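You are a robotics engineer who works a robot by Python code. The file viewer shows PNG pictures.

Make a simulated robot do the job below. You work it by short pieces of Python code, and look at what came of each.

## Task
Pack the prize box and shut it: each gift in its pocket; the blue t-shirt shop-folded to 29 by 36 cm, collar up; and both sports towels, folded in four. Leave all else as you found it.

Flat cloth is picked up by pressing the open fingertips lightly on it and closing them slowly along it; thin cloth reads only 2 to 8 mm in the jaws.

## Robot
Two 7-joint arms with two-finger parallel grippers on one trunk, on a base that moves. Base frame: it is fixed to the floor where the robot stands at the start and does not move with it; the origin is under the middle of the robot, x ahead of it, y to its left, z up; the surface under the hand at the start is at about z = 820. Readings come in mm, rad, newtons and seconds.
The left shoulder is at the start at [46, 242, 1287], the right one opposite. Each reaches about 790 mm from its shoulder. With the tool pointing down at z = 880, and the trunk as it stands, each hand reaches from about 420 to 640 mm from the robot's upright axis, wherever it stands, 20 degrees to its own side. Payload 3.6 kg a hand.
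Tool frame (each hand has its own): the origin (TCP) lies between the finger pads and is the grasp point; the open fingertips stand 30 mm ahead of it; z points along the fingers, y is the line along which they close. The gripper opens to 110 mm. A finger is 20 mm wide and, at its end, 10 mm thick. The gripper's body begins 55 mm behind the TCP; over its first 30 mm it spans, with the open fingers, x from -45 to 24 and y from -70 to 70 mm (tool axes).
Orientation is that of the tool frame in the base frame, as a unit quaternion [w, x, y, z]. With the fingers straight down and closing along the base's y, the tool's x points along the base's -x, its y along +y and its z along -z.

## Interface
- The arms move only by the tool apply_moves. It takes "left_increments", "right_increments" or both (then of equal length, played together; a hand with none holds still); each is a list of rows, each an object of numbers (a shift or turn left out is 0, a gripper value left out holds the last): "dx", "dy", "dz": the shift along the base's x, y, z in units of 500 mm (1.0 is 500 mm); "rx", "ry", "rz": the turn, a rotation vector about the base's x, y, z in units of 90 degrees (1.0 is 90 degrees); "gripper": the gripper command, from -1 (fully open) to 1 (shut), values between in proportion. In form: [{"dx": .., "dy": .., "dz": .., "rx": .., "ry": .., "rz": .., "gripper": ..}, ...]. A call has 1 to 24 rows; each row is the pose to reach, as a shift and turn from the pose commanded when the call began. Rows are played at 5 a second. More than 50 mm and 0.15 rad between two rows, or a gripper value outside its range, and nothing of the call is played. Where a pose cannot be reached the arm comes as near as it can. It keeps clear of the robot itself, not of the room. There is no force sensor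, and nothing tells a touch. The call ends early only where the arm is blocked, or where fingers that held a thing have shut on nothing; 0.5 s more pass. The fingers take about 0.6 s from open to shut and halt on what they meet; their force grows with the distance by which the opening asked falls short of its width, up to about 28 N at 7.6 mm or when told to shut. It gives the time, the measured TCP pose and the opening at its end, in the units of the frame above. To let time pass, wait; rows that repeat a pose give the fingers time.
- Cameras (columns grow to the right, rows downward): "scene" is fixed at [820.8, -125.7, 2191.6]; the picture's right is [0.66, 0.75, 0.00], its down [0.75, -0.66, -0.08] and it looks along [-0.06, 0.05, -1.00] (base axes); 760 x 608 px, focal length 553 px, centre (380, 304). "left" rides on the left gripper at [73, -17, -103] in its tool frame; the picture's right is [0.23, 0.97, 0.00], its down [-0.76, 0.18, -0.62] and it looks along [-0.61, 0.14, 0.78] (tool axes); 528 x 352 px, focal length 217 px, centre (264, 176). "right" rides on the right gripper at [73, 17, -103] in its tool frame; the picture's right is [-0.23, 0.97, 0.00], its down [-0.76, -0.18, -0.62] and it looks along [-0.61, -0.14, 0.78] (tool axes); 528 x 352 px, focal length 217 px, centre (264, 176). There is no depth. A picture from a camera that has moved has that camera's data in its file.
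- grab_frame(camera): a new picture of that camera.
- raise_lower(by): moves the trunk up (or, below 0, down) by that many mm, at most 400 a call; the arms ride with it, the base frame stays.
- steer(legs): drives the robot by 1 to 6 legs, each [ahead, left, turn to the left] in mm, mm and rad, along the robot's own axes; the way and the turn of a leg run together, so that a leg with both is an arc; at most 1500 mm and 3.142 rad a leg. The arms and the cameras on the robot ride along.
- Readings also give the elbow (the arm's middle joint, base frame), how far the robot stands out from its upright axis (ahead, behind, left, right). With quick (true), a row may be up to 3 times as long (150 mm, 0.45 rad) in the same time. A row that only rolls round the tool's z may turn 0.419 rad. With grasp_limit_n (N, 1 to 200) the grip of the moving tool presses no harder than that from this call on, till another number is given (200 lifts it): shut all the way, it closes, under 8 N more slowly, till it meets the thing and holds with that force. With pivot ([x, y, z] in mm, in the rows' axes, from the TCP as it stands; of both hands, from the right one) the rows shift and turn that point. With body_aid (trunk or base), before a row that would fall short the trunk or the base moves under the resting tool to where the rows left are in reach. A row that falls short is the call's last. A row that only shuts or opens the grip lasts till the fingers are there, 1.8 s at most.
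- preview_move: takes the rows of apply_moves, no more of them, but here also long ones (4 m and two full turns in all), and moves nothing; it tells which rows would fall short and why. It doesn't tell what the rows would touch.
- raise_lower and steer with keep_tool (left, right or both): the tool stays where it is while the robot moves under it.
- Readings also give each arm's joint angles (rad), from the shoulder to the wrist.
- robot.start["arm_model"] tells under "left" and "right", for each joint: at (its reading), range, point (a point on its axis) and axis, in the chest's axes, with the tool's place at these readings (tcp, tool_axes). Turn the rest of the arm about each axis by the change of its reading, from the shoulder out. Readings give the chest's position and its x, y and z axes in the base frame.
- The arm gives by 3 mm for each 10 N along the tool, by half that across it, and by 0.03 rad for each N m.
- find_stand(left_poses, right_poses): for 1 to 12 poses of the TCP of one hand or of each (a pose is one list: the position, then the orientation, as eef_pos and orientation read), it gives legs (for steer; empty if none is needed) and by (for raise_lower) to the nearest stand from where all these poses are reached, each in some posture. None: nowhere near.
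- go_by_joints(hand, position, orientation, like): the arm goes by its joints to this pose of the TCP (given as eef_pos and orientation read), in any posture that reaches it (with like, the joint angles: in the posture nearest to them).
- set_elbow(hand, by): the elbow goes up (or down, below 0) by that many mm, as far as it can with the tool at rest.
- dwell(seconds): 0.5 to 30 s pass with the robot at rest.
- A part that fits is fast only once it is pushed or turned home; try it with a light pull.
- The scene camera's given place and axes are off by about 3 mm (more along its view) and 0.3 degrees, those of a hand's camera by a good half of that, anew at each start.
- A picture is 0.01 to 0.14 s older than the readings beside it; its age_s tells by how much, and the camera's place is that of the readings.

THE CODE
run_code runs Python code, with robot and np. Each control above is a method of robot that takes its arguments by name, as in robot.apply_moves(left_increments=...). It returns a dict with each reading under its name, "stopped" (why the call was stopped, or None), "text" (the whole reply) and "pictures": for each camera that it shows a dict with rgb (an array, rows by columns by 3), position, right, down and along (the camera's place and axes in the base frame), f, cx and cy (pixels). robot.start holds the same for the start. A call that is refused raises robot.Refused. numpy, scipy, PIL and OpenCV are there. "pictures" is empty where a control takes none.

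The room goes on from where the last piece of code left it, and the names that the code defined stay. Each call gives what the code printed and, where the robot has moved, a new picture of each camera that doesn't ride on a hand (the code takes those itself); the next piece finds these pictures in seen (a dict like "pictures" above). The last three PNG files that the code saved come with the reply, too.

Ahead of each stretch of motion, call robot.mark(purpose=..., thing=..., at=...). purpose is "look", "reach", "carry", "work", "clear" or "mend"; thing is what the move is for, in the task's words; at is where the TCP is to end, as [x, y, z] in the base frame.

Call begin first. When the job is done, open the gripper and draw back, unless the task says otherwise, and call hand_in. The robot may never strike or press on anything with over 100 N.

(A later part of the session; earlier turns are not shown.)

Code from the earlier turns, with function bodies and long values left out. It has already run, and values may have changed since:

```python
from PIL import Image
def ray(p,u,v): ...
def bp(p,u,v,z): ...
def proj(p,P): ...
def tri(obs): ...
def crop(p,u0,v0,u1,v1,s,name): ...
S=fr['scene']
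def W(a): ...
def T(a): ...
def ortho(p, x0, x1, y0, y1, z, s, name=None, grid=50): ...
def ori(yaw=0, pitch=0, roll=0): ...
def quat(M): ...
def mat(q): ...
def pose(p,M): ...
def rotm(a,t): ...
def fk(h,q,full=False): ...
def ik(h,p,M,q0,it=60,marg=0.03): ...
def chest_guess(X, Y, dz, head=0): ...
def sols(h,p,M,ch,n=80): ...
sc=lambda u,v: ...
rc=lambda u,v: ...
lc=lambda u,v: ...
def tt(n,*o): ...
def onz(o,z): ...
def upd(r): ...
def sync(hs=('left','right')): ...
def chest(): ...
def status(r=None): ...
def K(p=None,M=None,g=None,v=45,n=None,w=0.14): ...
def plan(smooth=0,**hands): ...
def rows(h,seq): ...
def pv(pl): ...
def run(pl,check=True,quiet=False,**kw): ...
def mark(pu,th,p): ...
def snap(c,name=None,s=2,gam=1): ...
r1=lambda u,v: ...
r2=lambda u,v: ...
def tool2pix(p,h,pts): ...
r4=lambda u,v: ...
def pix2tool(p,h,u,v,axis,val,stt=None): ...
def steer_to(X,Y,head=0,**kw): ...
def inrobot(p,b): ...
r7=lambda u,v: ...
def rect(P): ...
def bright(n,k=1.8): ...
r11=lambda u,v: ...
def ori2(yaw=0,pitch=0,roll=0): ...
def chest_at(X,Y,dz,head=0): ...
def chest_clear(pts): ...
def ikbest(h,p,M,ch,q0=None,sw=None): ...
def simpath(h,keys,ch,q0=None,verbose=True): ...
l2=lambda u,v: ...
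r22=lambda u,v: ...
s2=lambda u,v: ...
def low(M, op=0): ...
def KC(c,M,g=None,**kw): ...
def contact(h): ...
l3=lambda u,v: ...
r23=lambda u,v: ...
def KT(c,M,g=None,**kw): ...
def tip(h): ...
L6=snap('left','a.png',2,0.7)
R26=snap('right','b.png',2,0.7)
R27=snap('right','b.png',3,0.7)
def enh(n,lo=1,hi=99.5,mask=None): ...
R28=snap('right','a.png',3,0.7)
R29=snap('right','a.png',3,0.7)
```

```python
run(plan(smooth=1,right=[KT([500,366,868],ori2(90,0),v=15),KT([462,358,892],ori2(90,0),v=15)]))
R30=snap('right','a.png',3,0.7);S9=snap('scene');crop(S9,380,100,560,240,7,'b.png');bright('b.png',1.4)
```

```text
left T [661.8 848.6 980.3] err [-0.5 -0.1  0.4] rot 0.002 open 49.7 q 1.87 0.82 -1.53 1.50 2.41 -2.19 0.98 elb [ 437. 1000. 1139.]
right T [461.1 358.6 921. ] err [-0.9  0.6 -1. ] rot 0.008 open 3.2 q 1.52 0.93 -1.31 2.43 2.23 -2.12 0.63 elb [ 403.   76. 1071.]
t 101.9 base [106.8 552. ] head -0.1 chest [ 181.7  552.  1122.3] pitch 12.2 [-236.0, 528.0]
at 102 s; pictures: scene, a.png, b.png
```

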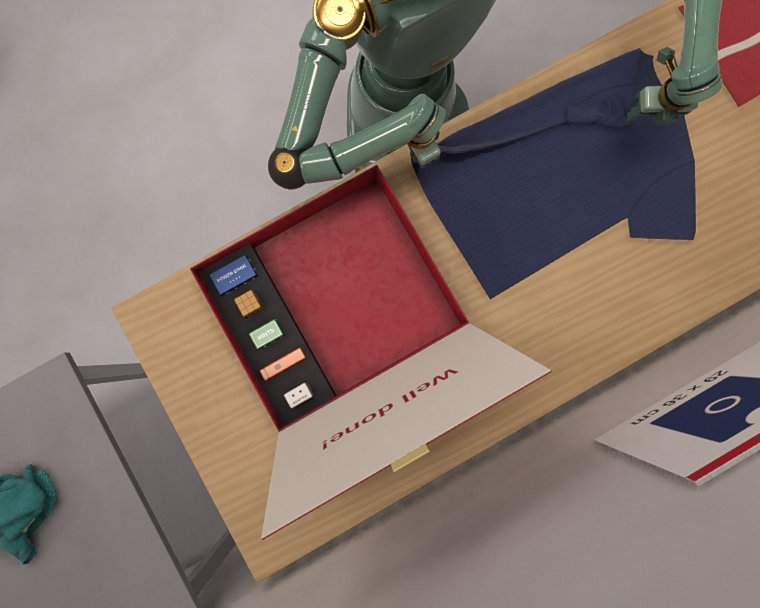

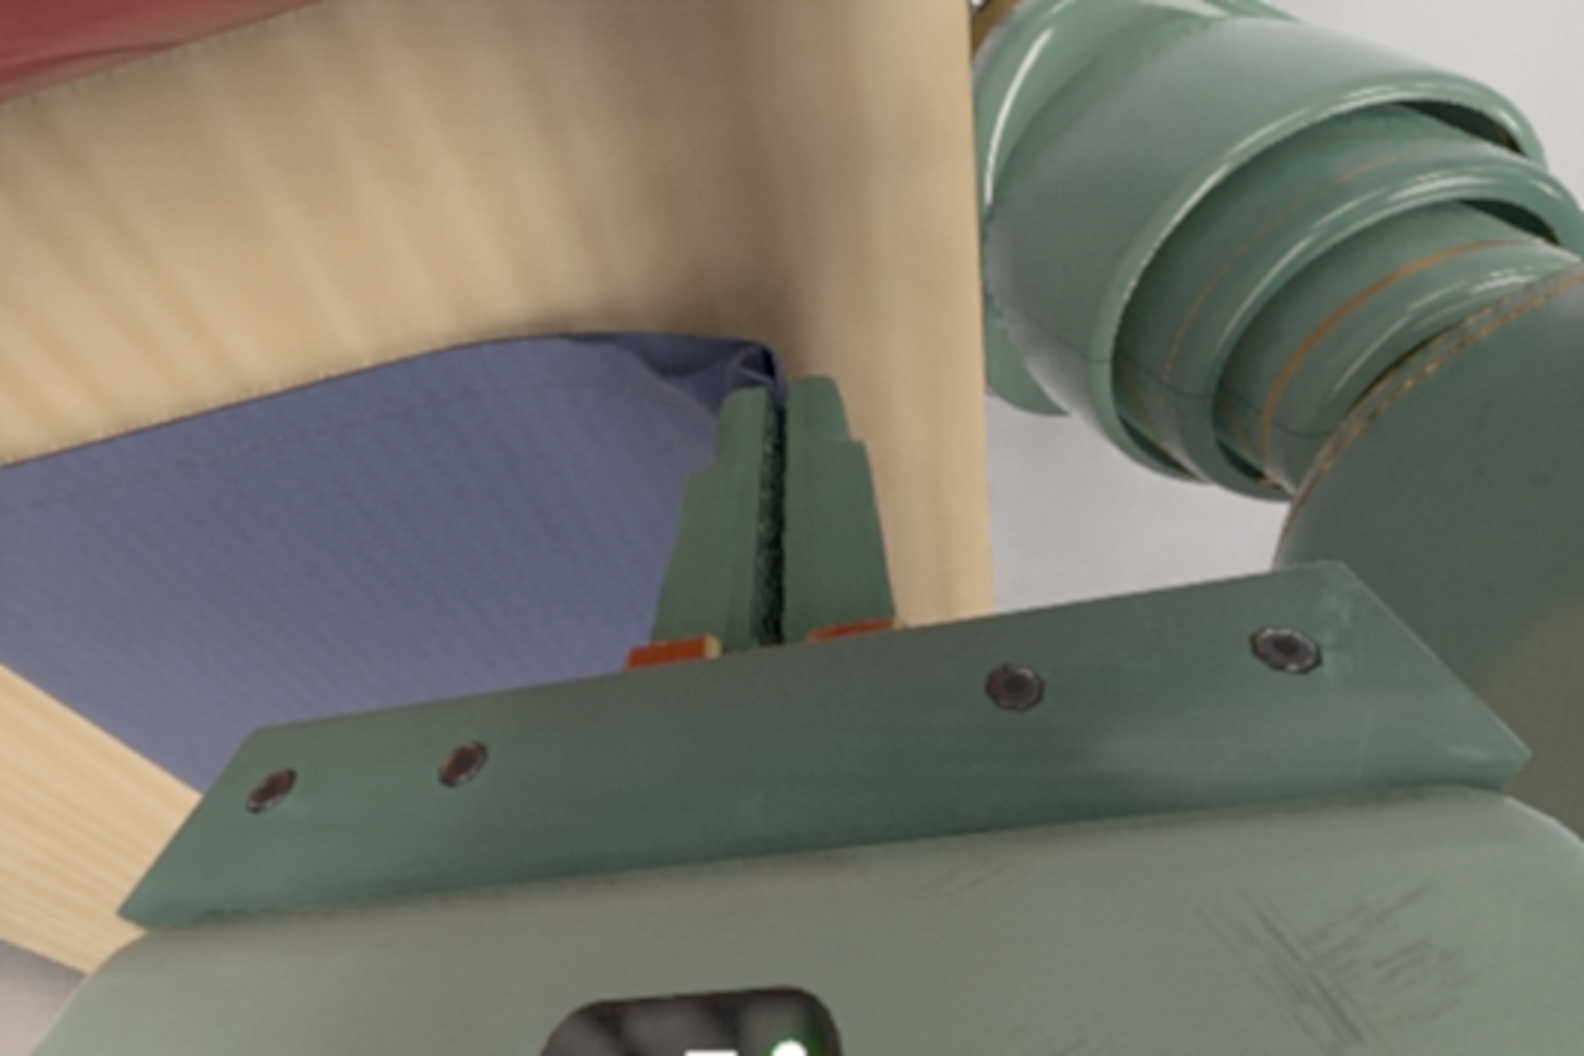

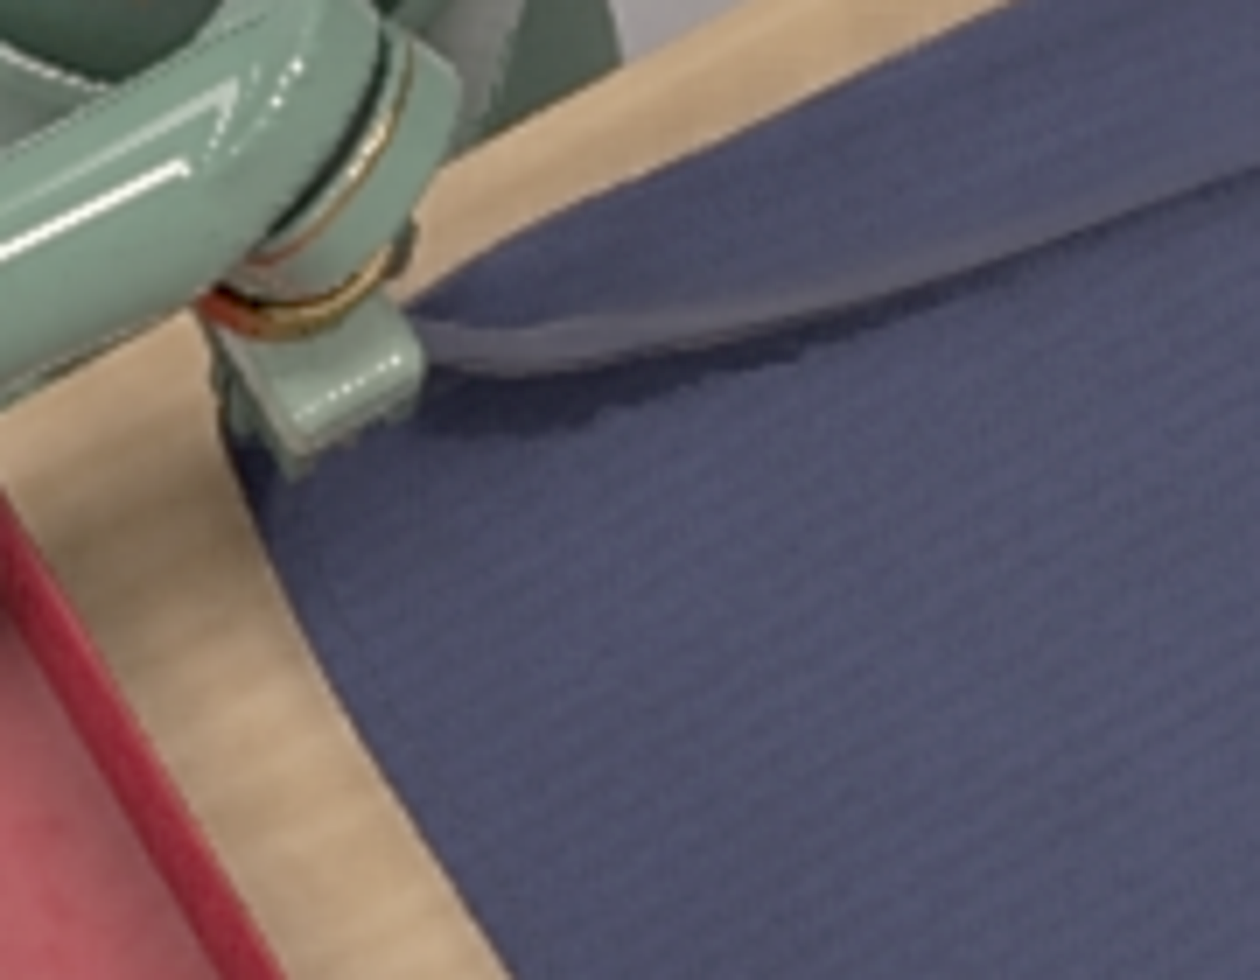

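```python
crop(R30,160,90,320,200,9,'a.png');bright('a.png',1.8)
crop(R29,220,80,340,200,9,'b.png');bright('b.png',1.8)
ortho(S9,380,640,280,700,826,3,'c.png',20);bright('c.png',1.3)
r30=lambda u,v:(R30,u/3,v/3)
for a in [(450,350),(520,338),(600,332),(680,335),(765,343)]:
    o=T(R30['position']);d=T(ray(R30,a[0]/3,a[1]/3));print(a,onz(r30(*a),826),[o+d*(y-o[1])/d[1] for y in (347,352)])
```

```text
(450, 350) [570.7 344.5 826. ] [array([576. , 347. , 817.7]), array([586.5, 352. , 801.1])]
(520, 338) [547. 346. 826.] [array([548.7, 347. , 822.8]), array([557. , 352. , 806.6])]
(600, 332) [521.6 350.  826. ] [array([518.1, 347. , 835.2]), array([524., 352., 820.])]
(680, 335) [497.5 356.7 826. ] [array([490.4, 347. , 852.8]), array([494., 352., 839.])]
(765, 343) [472.1 365.5 826. ] [array([465.9, 347. , 871.3]), array([467.6, 352. , 859. ])]
at 102 s; pictures: a.png, b.png, c.png
```

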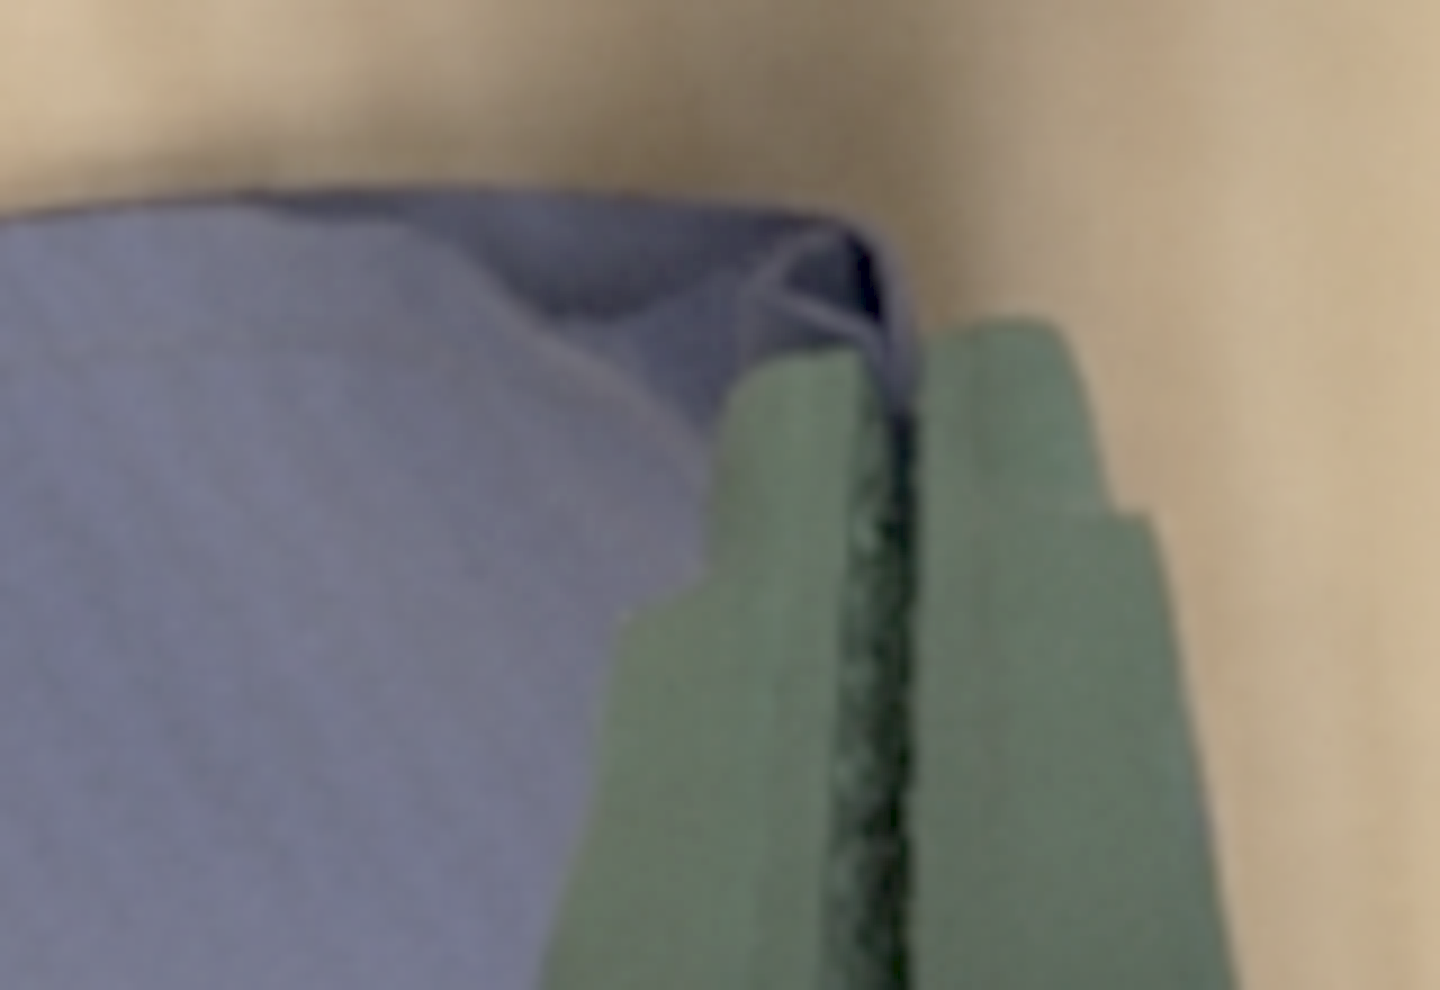

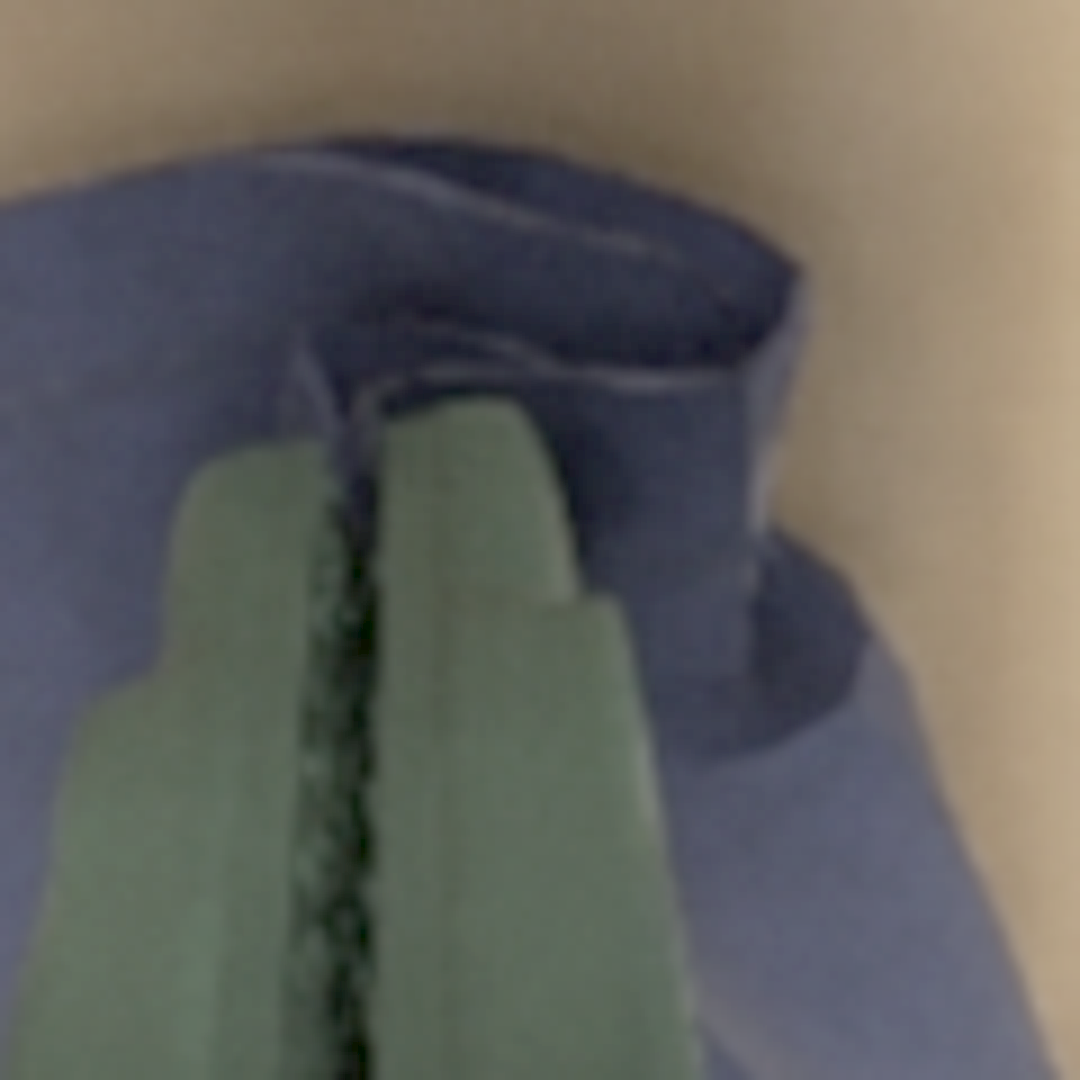

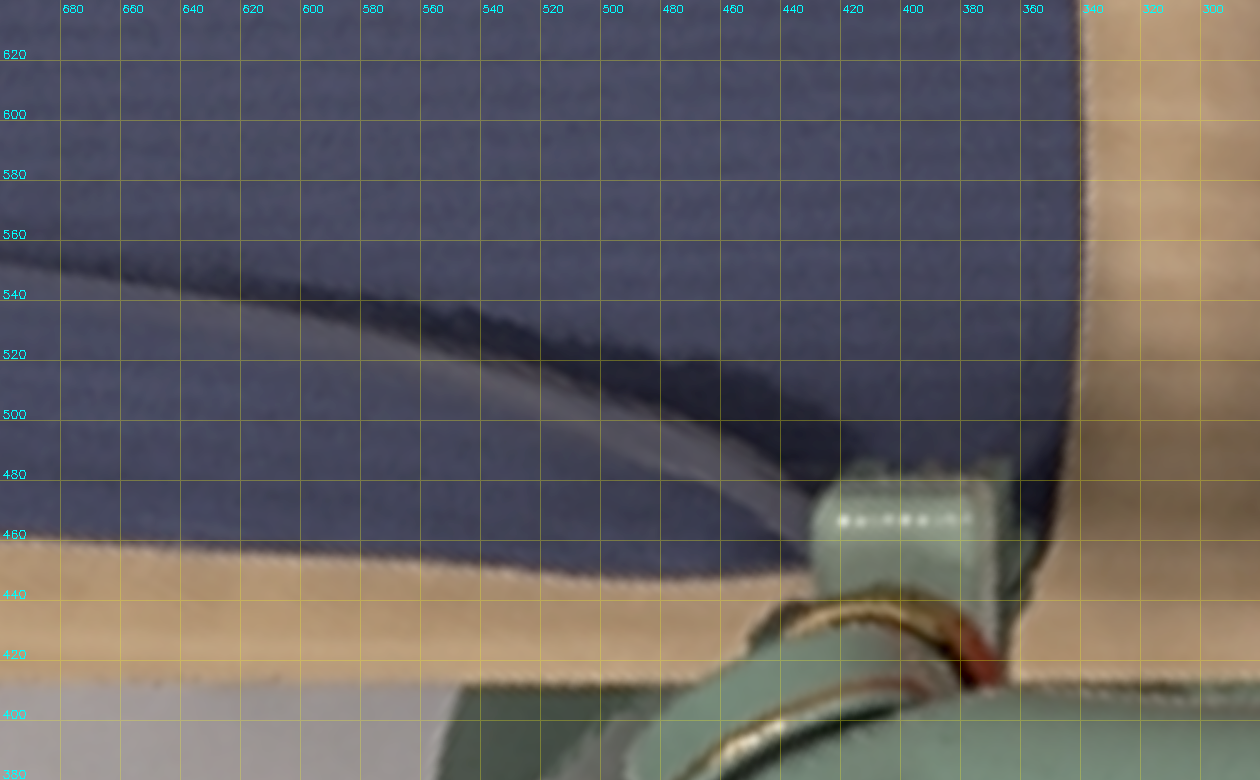

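```python
pl=plan(smooth=1,right=[KT([445,357,852],ori(90,-12),v=15),KT([462,355,848],ori(90,-22),v=12),KT([494,353,842],ori(90,-35),v=12)])
run(pl)
R31=snap('right','a.png',3,0.7)
ortho(R31,420,600,310,500,830,6,'b.png',20);enh('b.png')
```

```text
left T [662.  848.7 980.2] err [-0.3 -0.1  0.3] rot 0.002 open 49.7 q 1.87 0.82 -1.53 1.50 2.41 -2.19 0.98 elb [ 437. 1000. 1139.]
right T [510.2 354.1 865.2] err [-1.   1.1 -1.4] rot 0.008 open 3.0 q 1.50 0.72 -1.50 1.74 2.69 -2.27 0.31 elb [ 443.  124. 1050.]
t 104.4 base [106.8 552. ] head -0.1 chest [ 181.9  552.  1122.2] pitch 12.2 [-236.0, 528.0]
at 104 s; pictures: scene, a.png, b.png
```

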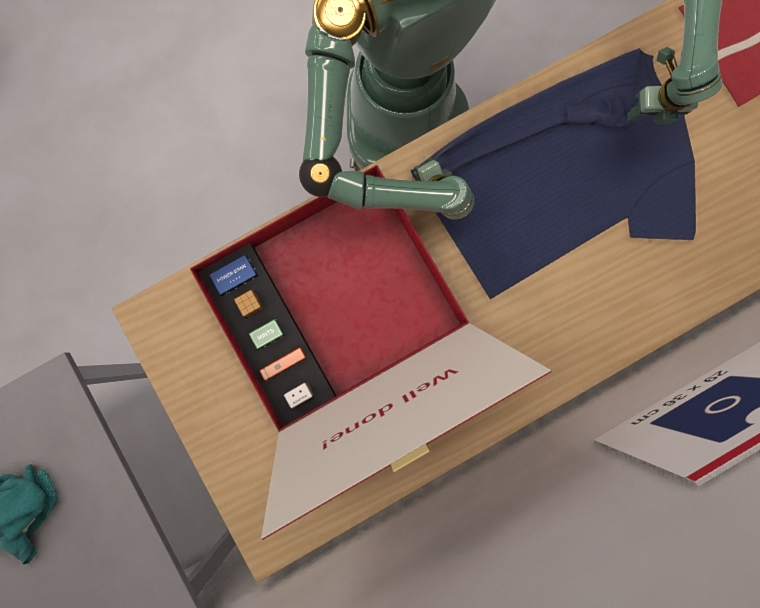

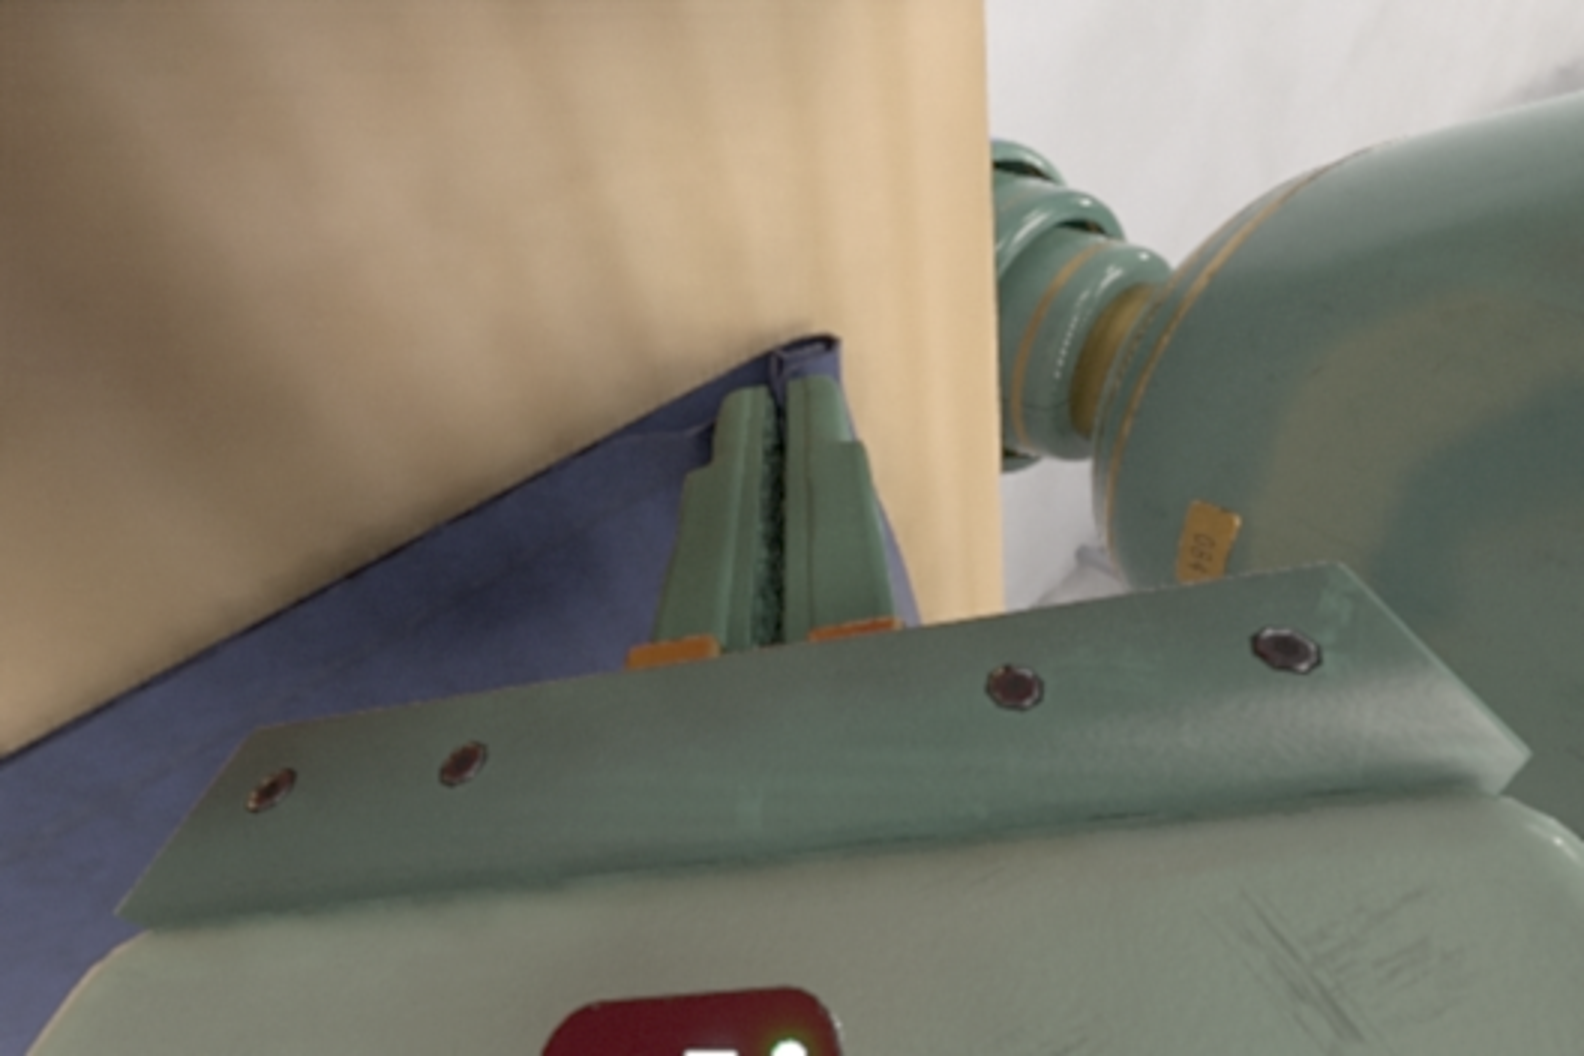

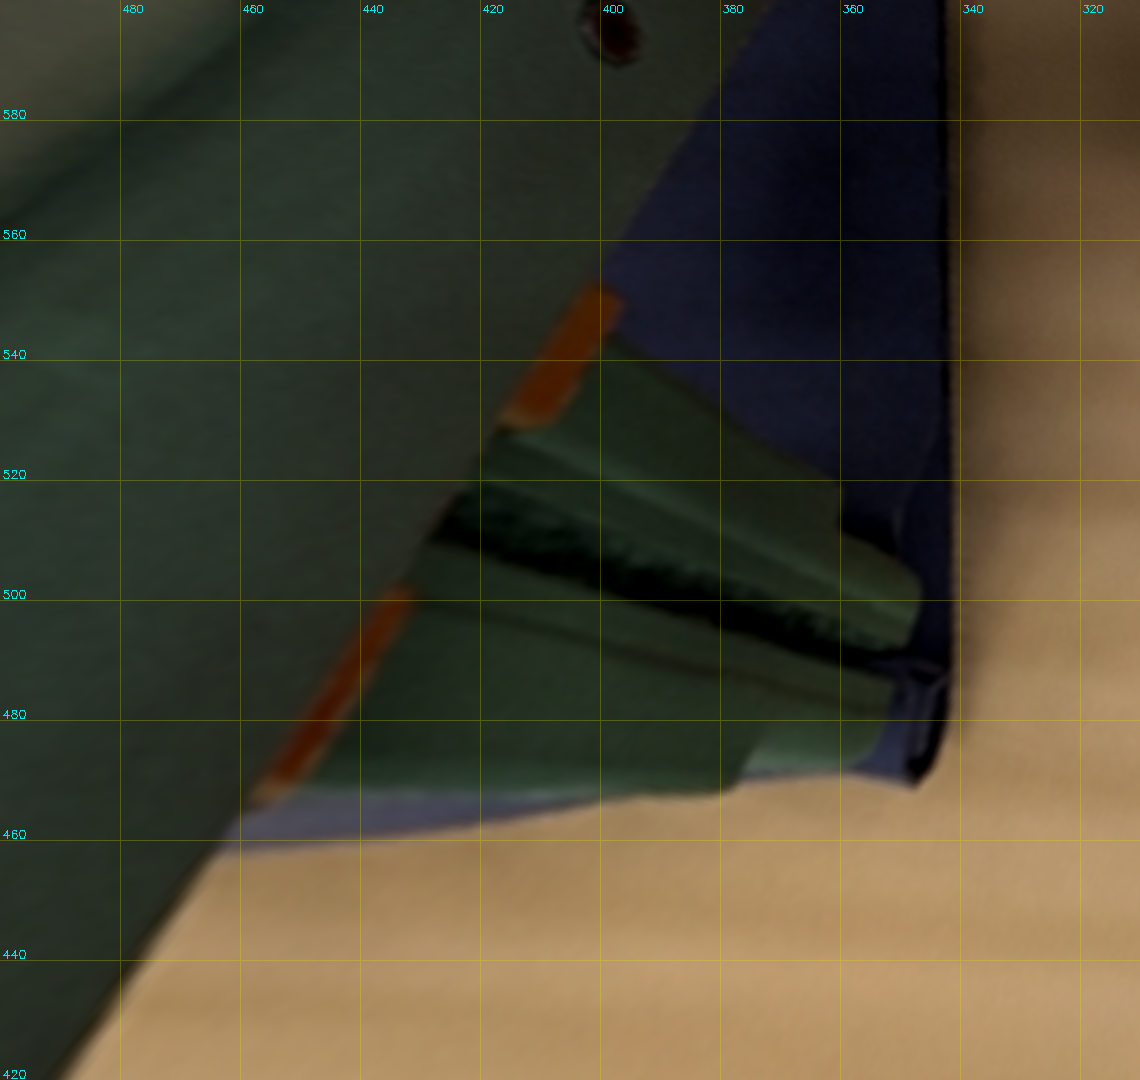

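```python
pl=plan(right=[KT([492,353,846],ori(90,-35),26,n=3),KT([540,353,848],ori(90,-32),v=16),KT([590,365,900],ori(90,-5),30)])
run(pl)
R32=snap('right','a.png',3,0.7)
ortho(R32,420,620,310,560,830,5,'b.png',20);bright('b.png',1.5)
```

```text
left T [662.  848.7 979.8] err [-0.3 -0.1 -0.1] rot 0.002 open 49.7 q 1.87 0.82 -1.53 1.50 2.41 -2.19 0.98 elb [ 437. 1000. 1139.]
right T [591.8 366.4 929.1] err [-0.8  1.4 -0.8] rot 0.007 open 28.9 q 1.56 0.71 -1.28 1.83 2.33 -2.24 0.34 elb [ 450.  127. 1070.]
t 106.9 base [106.8 552. ] head -0.1 chest [ 182.  552. 1122.] pitch 12.2 [-236.0, 528.0]
at 107 s; pictures: scene, a.png, b.png
```

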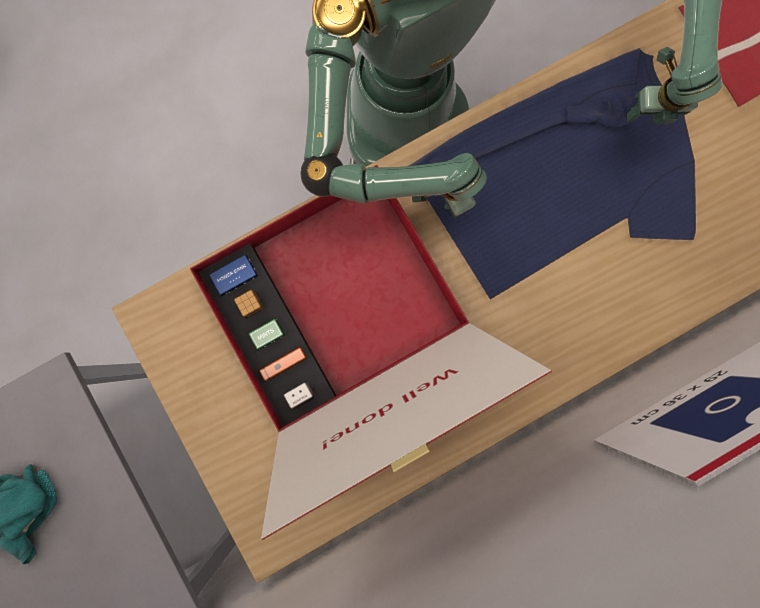

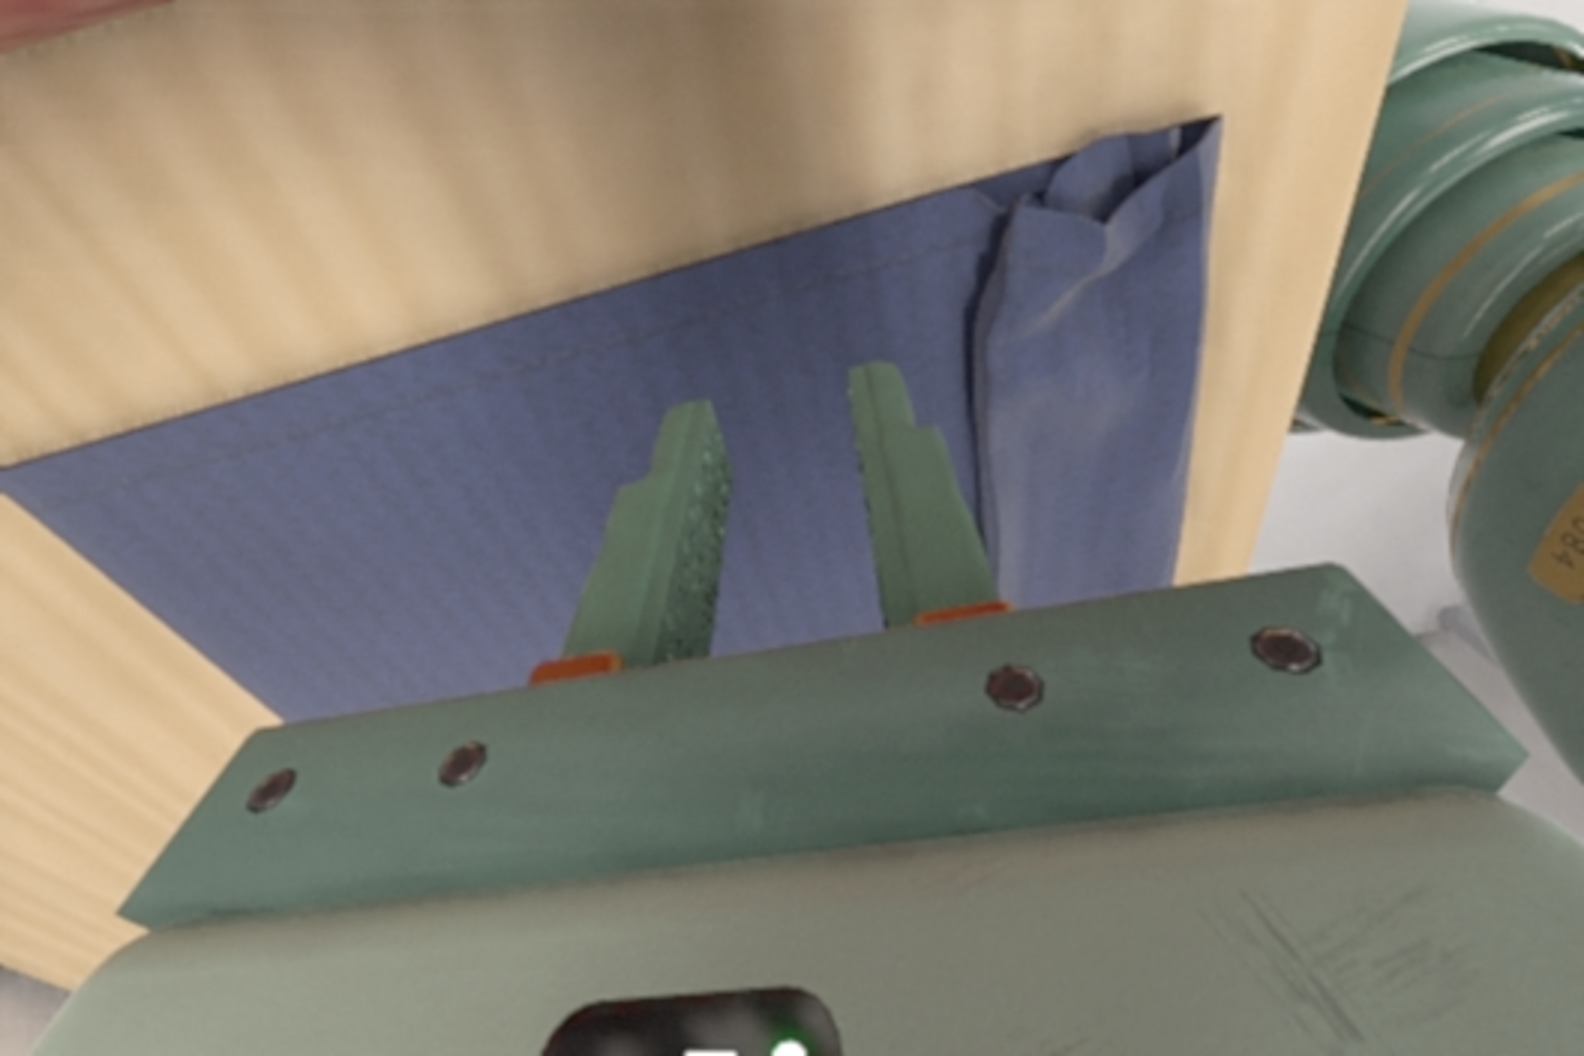

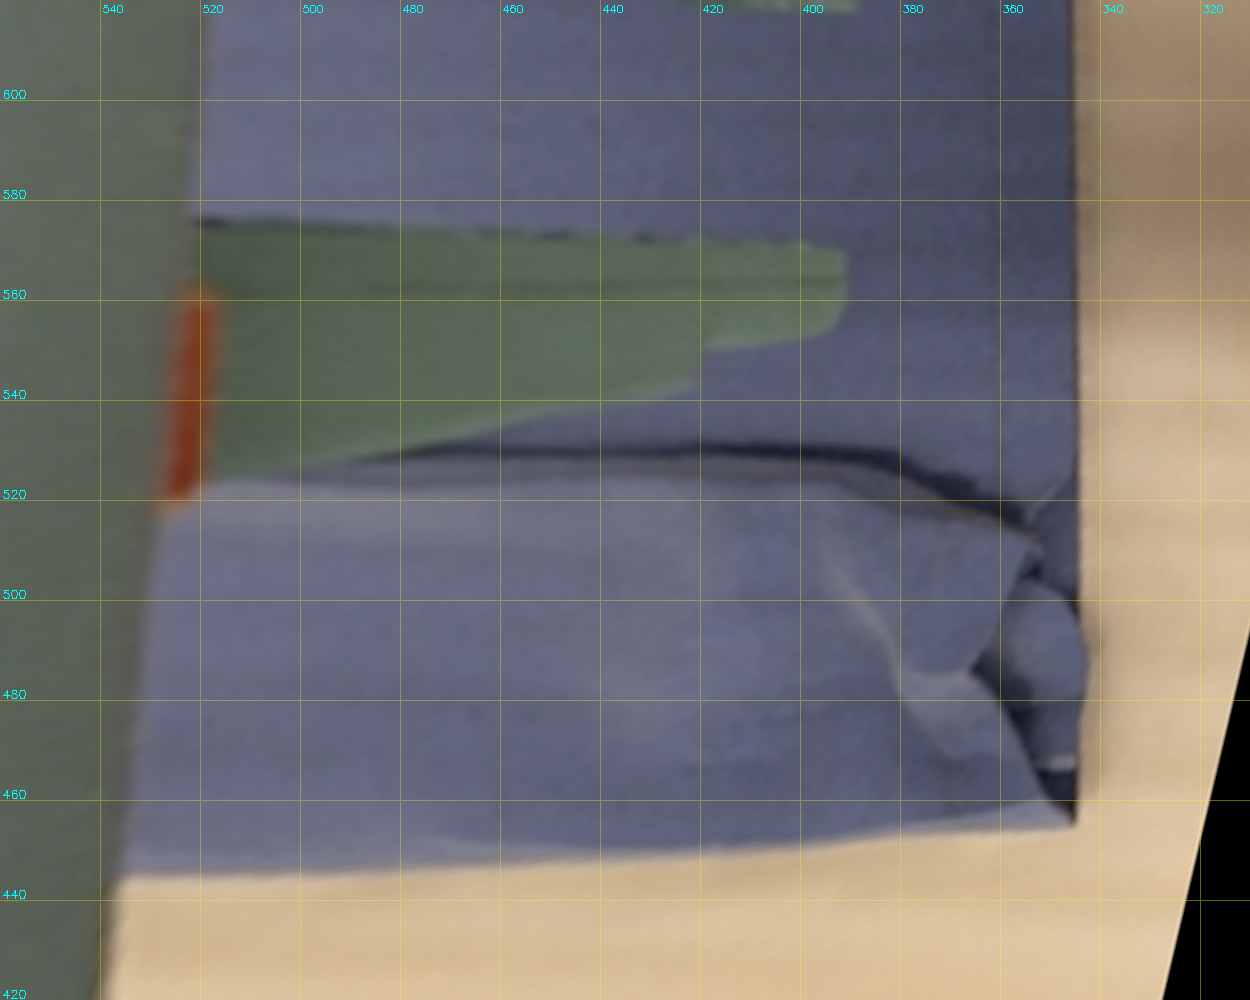

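```python
mark('reach','blue t-shirt',[944,864,855])
r=steer_to(212,600)
ML=ori2(-31.6,22);MR=ori(90,0)
pl=plan(smooth=1,left=[KC([915,866,885],ML,32),KC([940,864,850],ML,32,v=22)],right=[KT([815,372,880],MR,32),KT([830,366,850],MR,32,v=22)])
run(pl)
L8=snap('left','a.png',3,0.7);R33=snap('right','b.png',3,0.7)
S10=snap('scene');ortho(S10,380,1100,200,1200,826,1.3,'c.png')
```

```text
left T [768.3 895.4 979. ] err [0. 0. 0.] rot 0.000 open 49.7 q 1.87 0.82 -1.53 1.50 2.41 -2.19 0.98 elb [ 542. 1047. 1139.]
right T [698.3 412.7 928.3] err [0. 0. 0.] rot 0.000 open 28.9 q 1.56 0.71 -1.28 1.83 2.33 -2.24 0.33 elb [ 555.  174. 1070.]
t 109.0 base [209.8 597.5] head -0.5 chest [ 288.7  599.3 1122. ] pitch 12.3 [-235.0, 528.0]
left T [937.6 865.  882.2] err [-0.7 -0.1  0.6] rot 0.006 open 31.6 q 1.54 0.46 -1.19 0.79 1.76 -1.48 0.14 elb [ 593.  955. 1059.]
right T [828.7 366.1 879.9] err [-1.3  0.1 -0.1] rot 0.005 open 32.1 q 1.44 0.52 -1.10 1.23 1.93 -2.15 -0.22 elb [ 577.  225. 1035.]
t 110.6 base [209.6 597.5] head -0.4 chest [ 287.2  598.9 1122.2] pitch 12.2 [-235.0, 528.0]
at 111 s; pictures: scene, a.png, b.png, c.png
```

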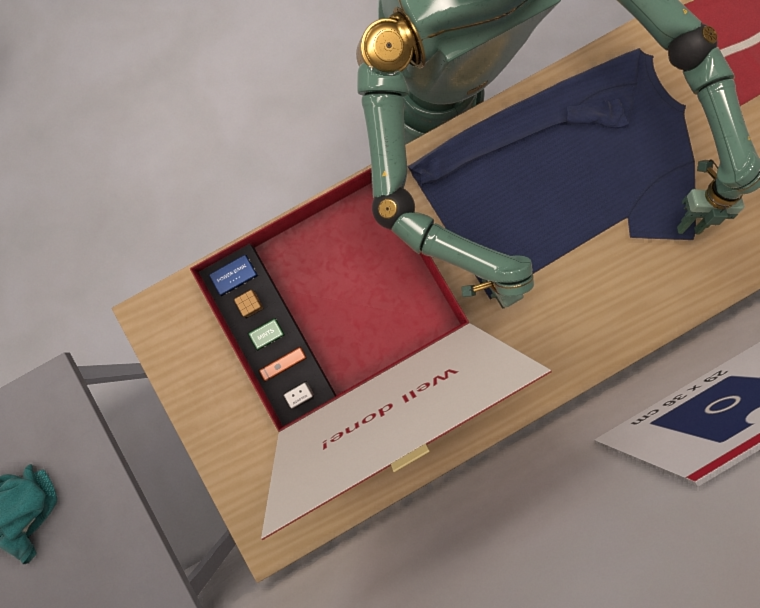

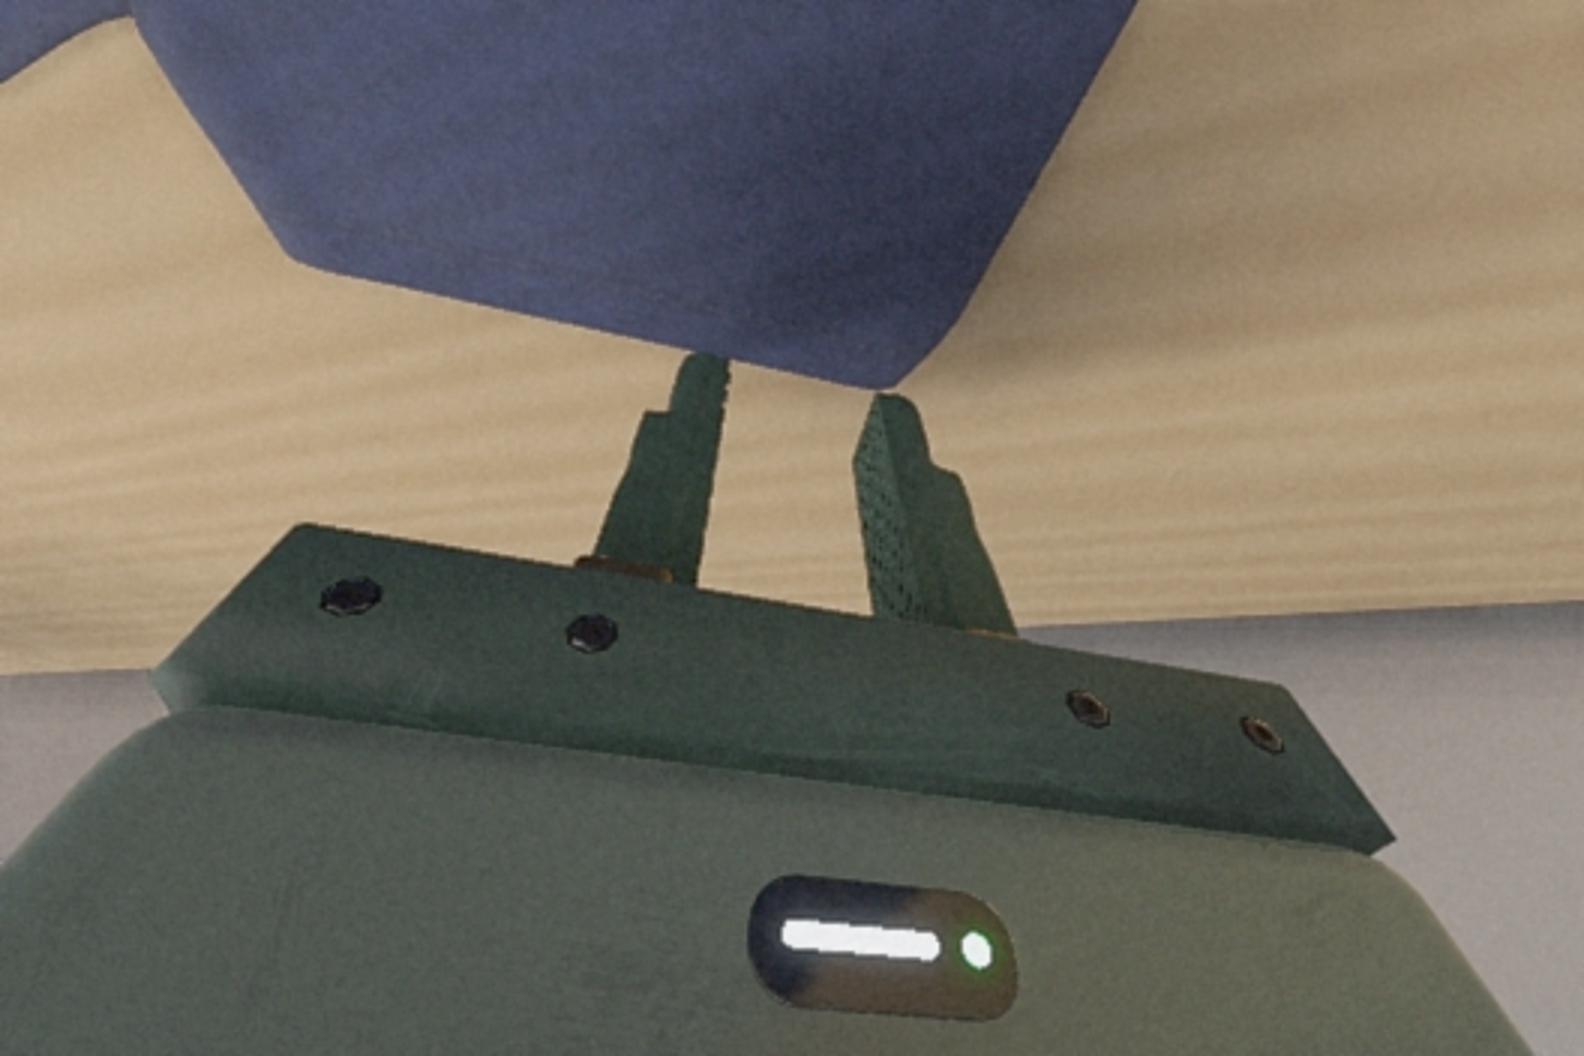

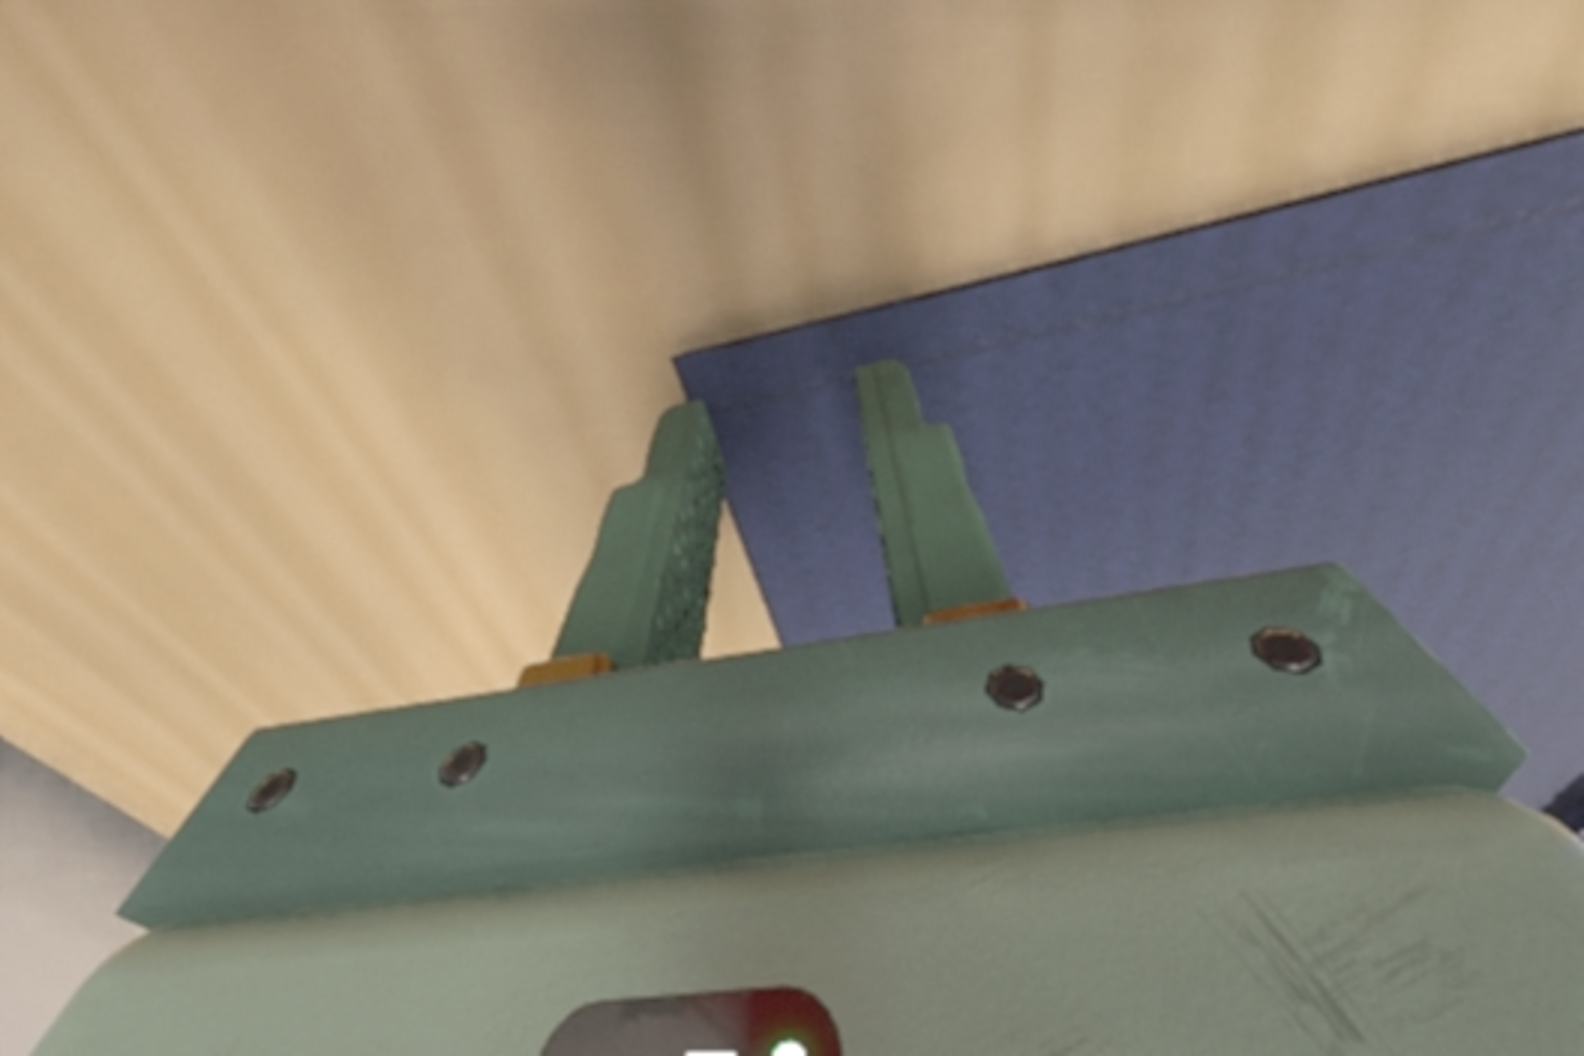

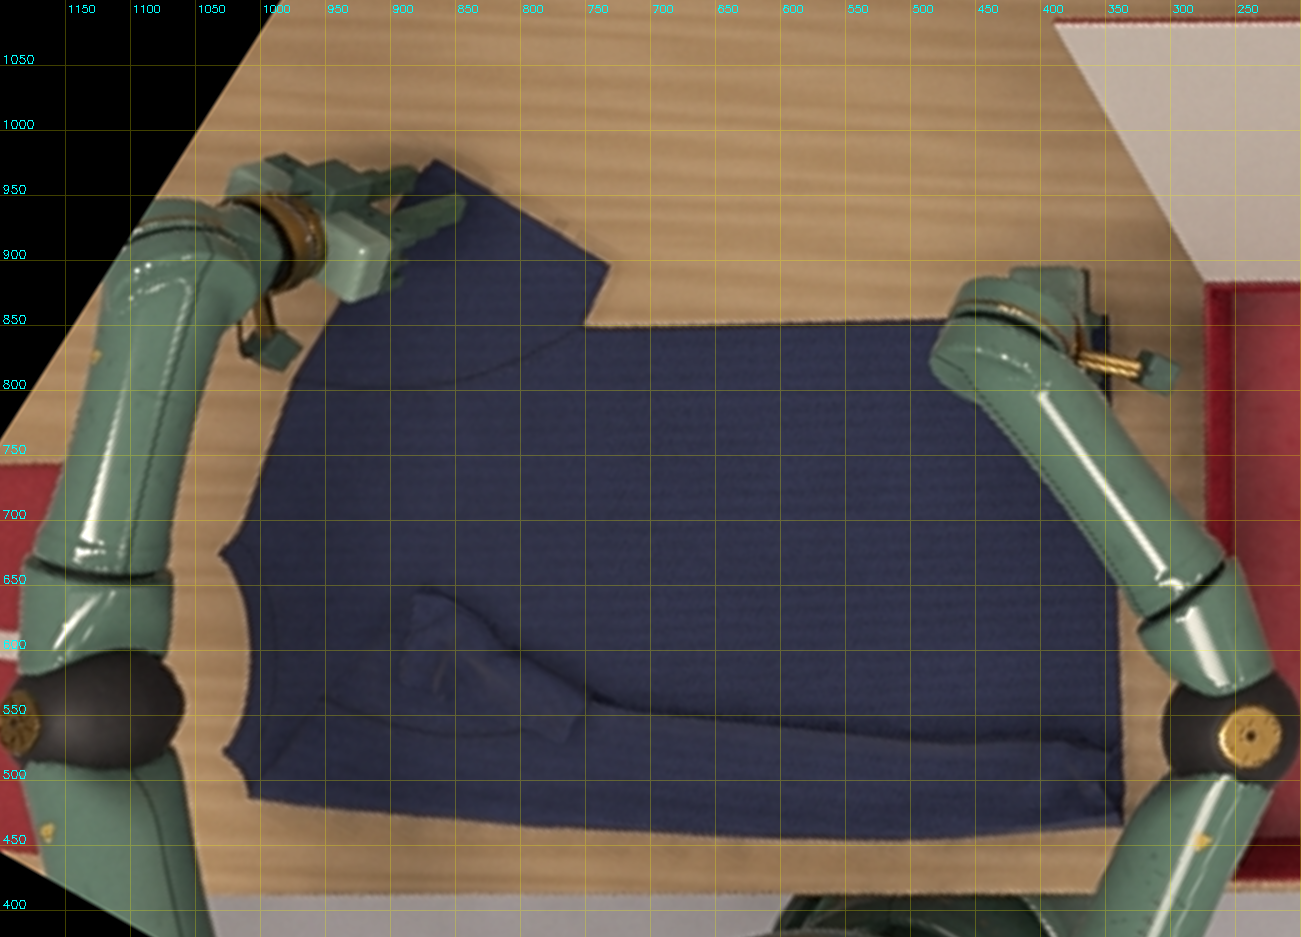

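```python
l8=lambda u,v:(L8,u/3,v/3);r33=lambda u,v:(R33,u/3,v/3)
for z in (821,824,827):
    print(z,'tip',onz(l8(888,391),z),'low',onz(l8(293,261),z),'pit',onz(l8(134,16),z),'top',onz(l8(955,322),z),onz(l8(1138,0),z),'| hem',onz(r33(671,357),z),onz(r33(1584,128),z),onz(r33(781,645),z))
for n,(u,v) in dict(tip=(695,240),low=(630,237),pit=(628,218),hem=(490.5,298)).items(): print(n,T(bp(S,u,v,822)))
print(contact('left'),tip('right'))
```

```text
821 tip [980.2 874.5 821. ] low [896.3 738.7 821. ] pit [848.2 762.1 821. ] top [959.4 896.2 821. ] [899.9 933.  821. ] | hem [859.6 356.5 821. ] [652.1 352.3 821. ] [858.9 473.8 821. ]
824 tip [977.  875.2 824. ] low [895.  742.6 824. ] pit [848.  765.4 824. ] top [956.7 896.5 824. ] [898.5 932.4 824. ] | hem [858.7 355.3 824. ] [655.1 351.2 824. ] [858.  470.5 824. ]
827 tip [973.8 876.  827. ] low [893.7 746.4 827. ] pit [847.8 768.6 827. ] top [954.  896.7 827. ] [897.2 931.8 827. ] | hem [857.8 354.1 827. ] [658.  350.1 827. ] [857.1 467.1 827. ]
tip [980.8 871.  822. ]
low [894.4 733.1 822. ]
pit [850.6 754.  822. ]
hem [855.2 350.9 822. ]
[939.1 864.  850.6] [828.7 366.2 849.9]
at 111 s; pictures: none, as the robot has not moved
```

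```python
run(plan(left=[KC([948,866.5,821.5],ML,v=11)],right=[KT([835.5,366,823.5],MR,v=11)]))
print(contact('left'),tip('right'))
```

```text
left T [944.3 868.2 855.2] err [-2.1  0.6  2.1] rot 0.006 open 31.6 q 1.51 0.41 -1.17 0.66 1.73 -1.40 0.03 elb [ 596.  939. 1049.]
right T [833.7 365.9 857.1] err [-1.8 -0.1  3.6] rot 0.008 open 32.1 q 1.40 0.49 -1.09 1.17 1.85 -2.08 -0.29 elb [ 577.  233. 1024.]
t 111.6 base [209.6 597.5] head -0.4 chest [ 286.4  599.  1122.3] pitch 12.2 [-235.0, 528.0]
[946.  867.  823.6] [833.9 366.  827.1]
at 112 s; pictures: scene
```

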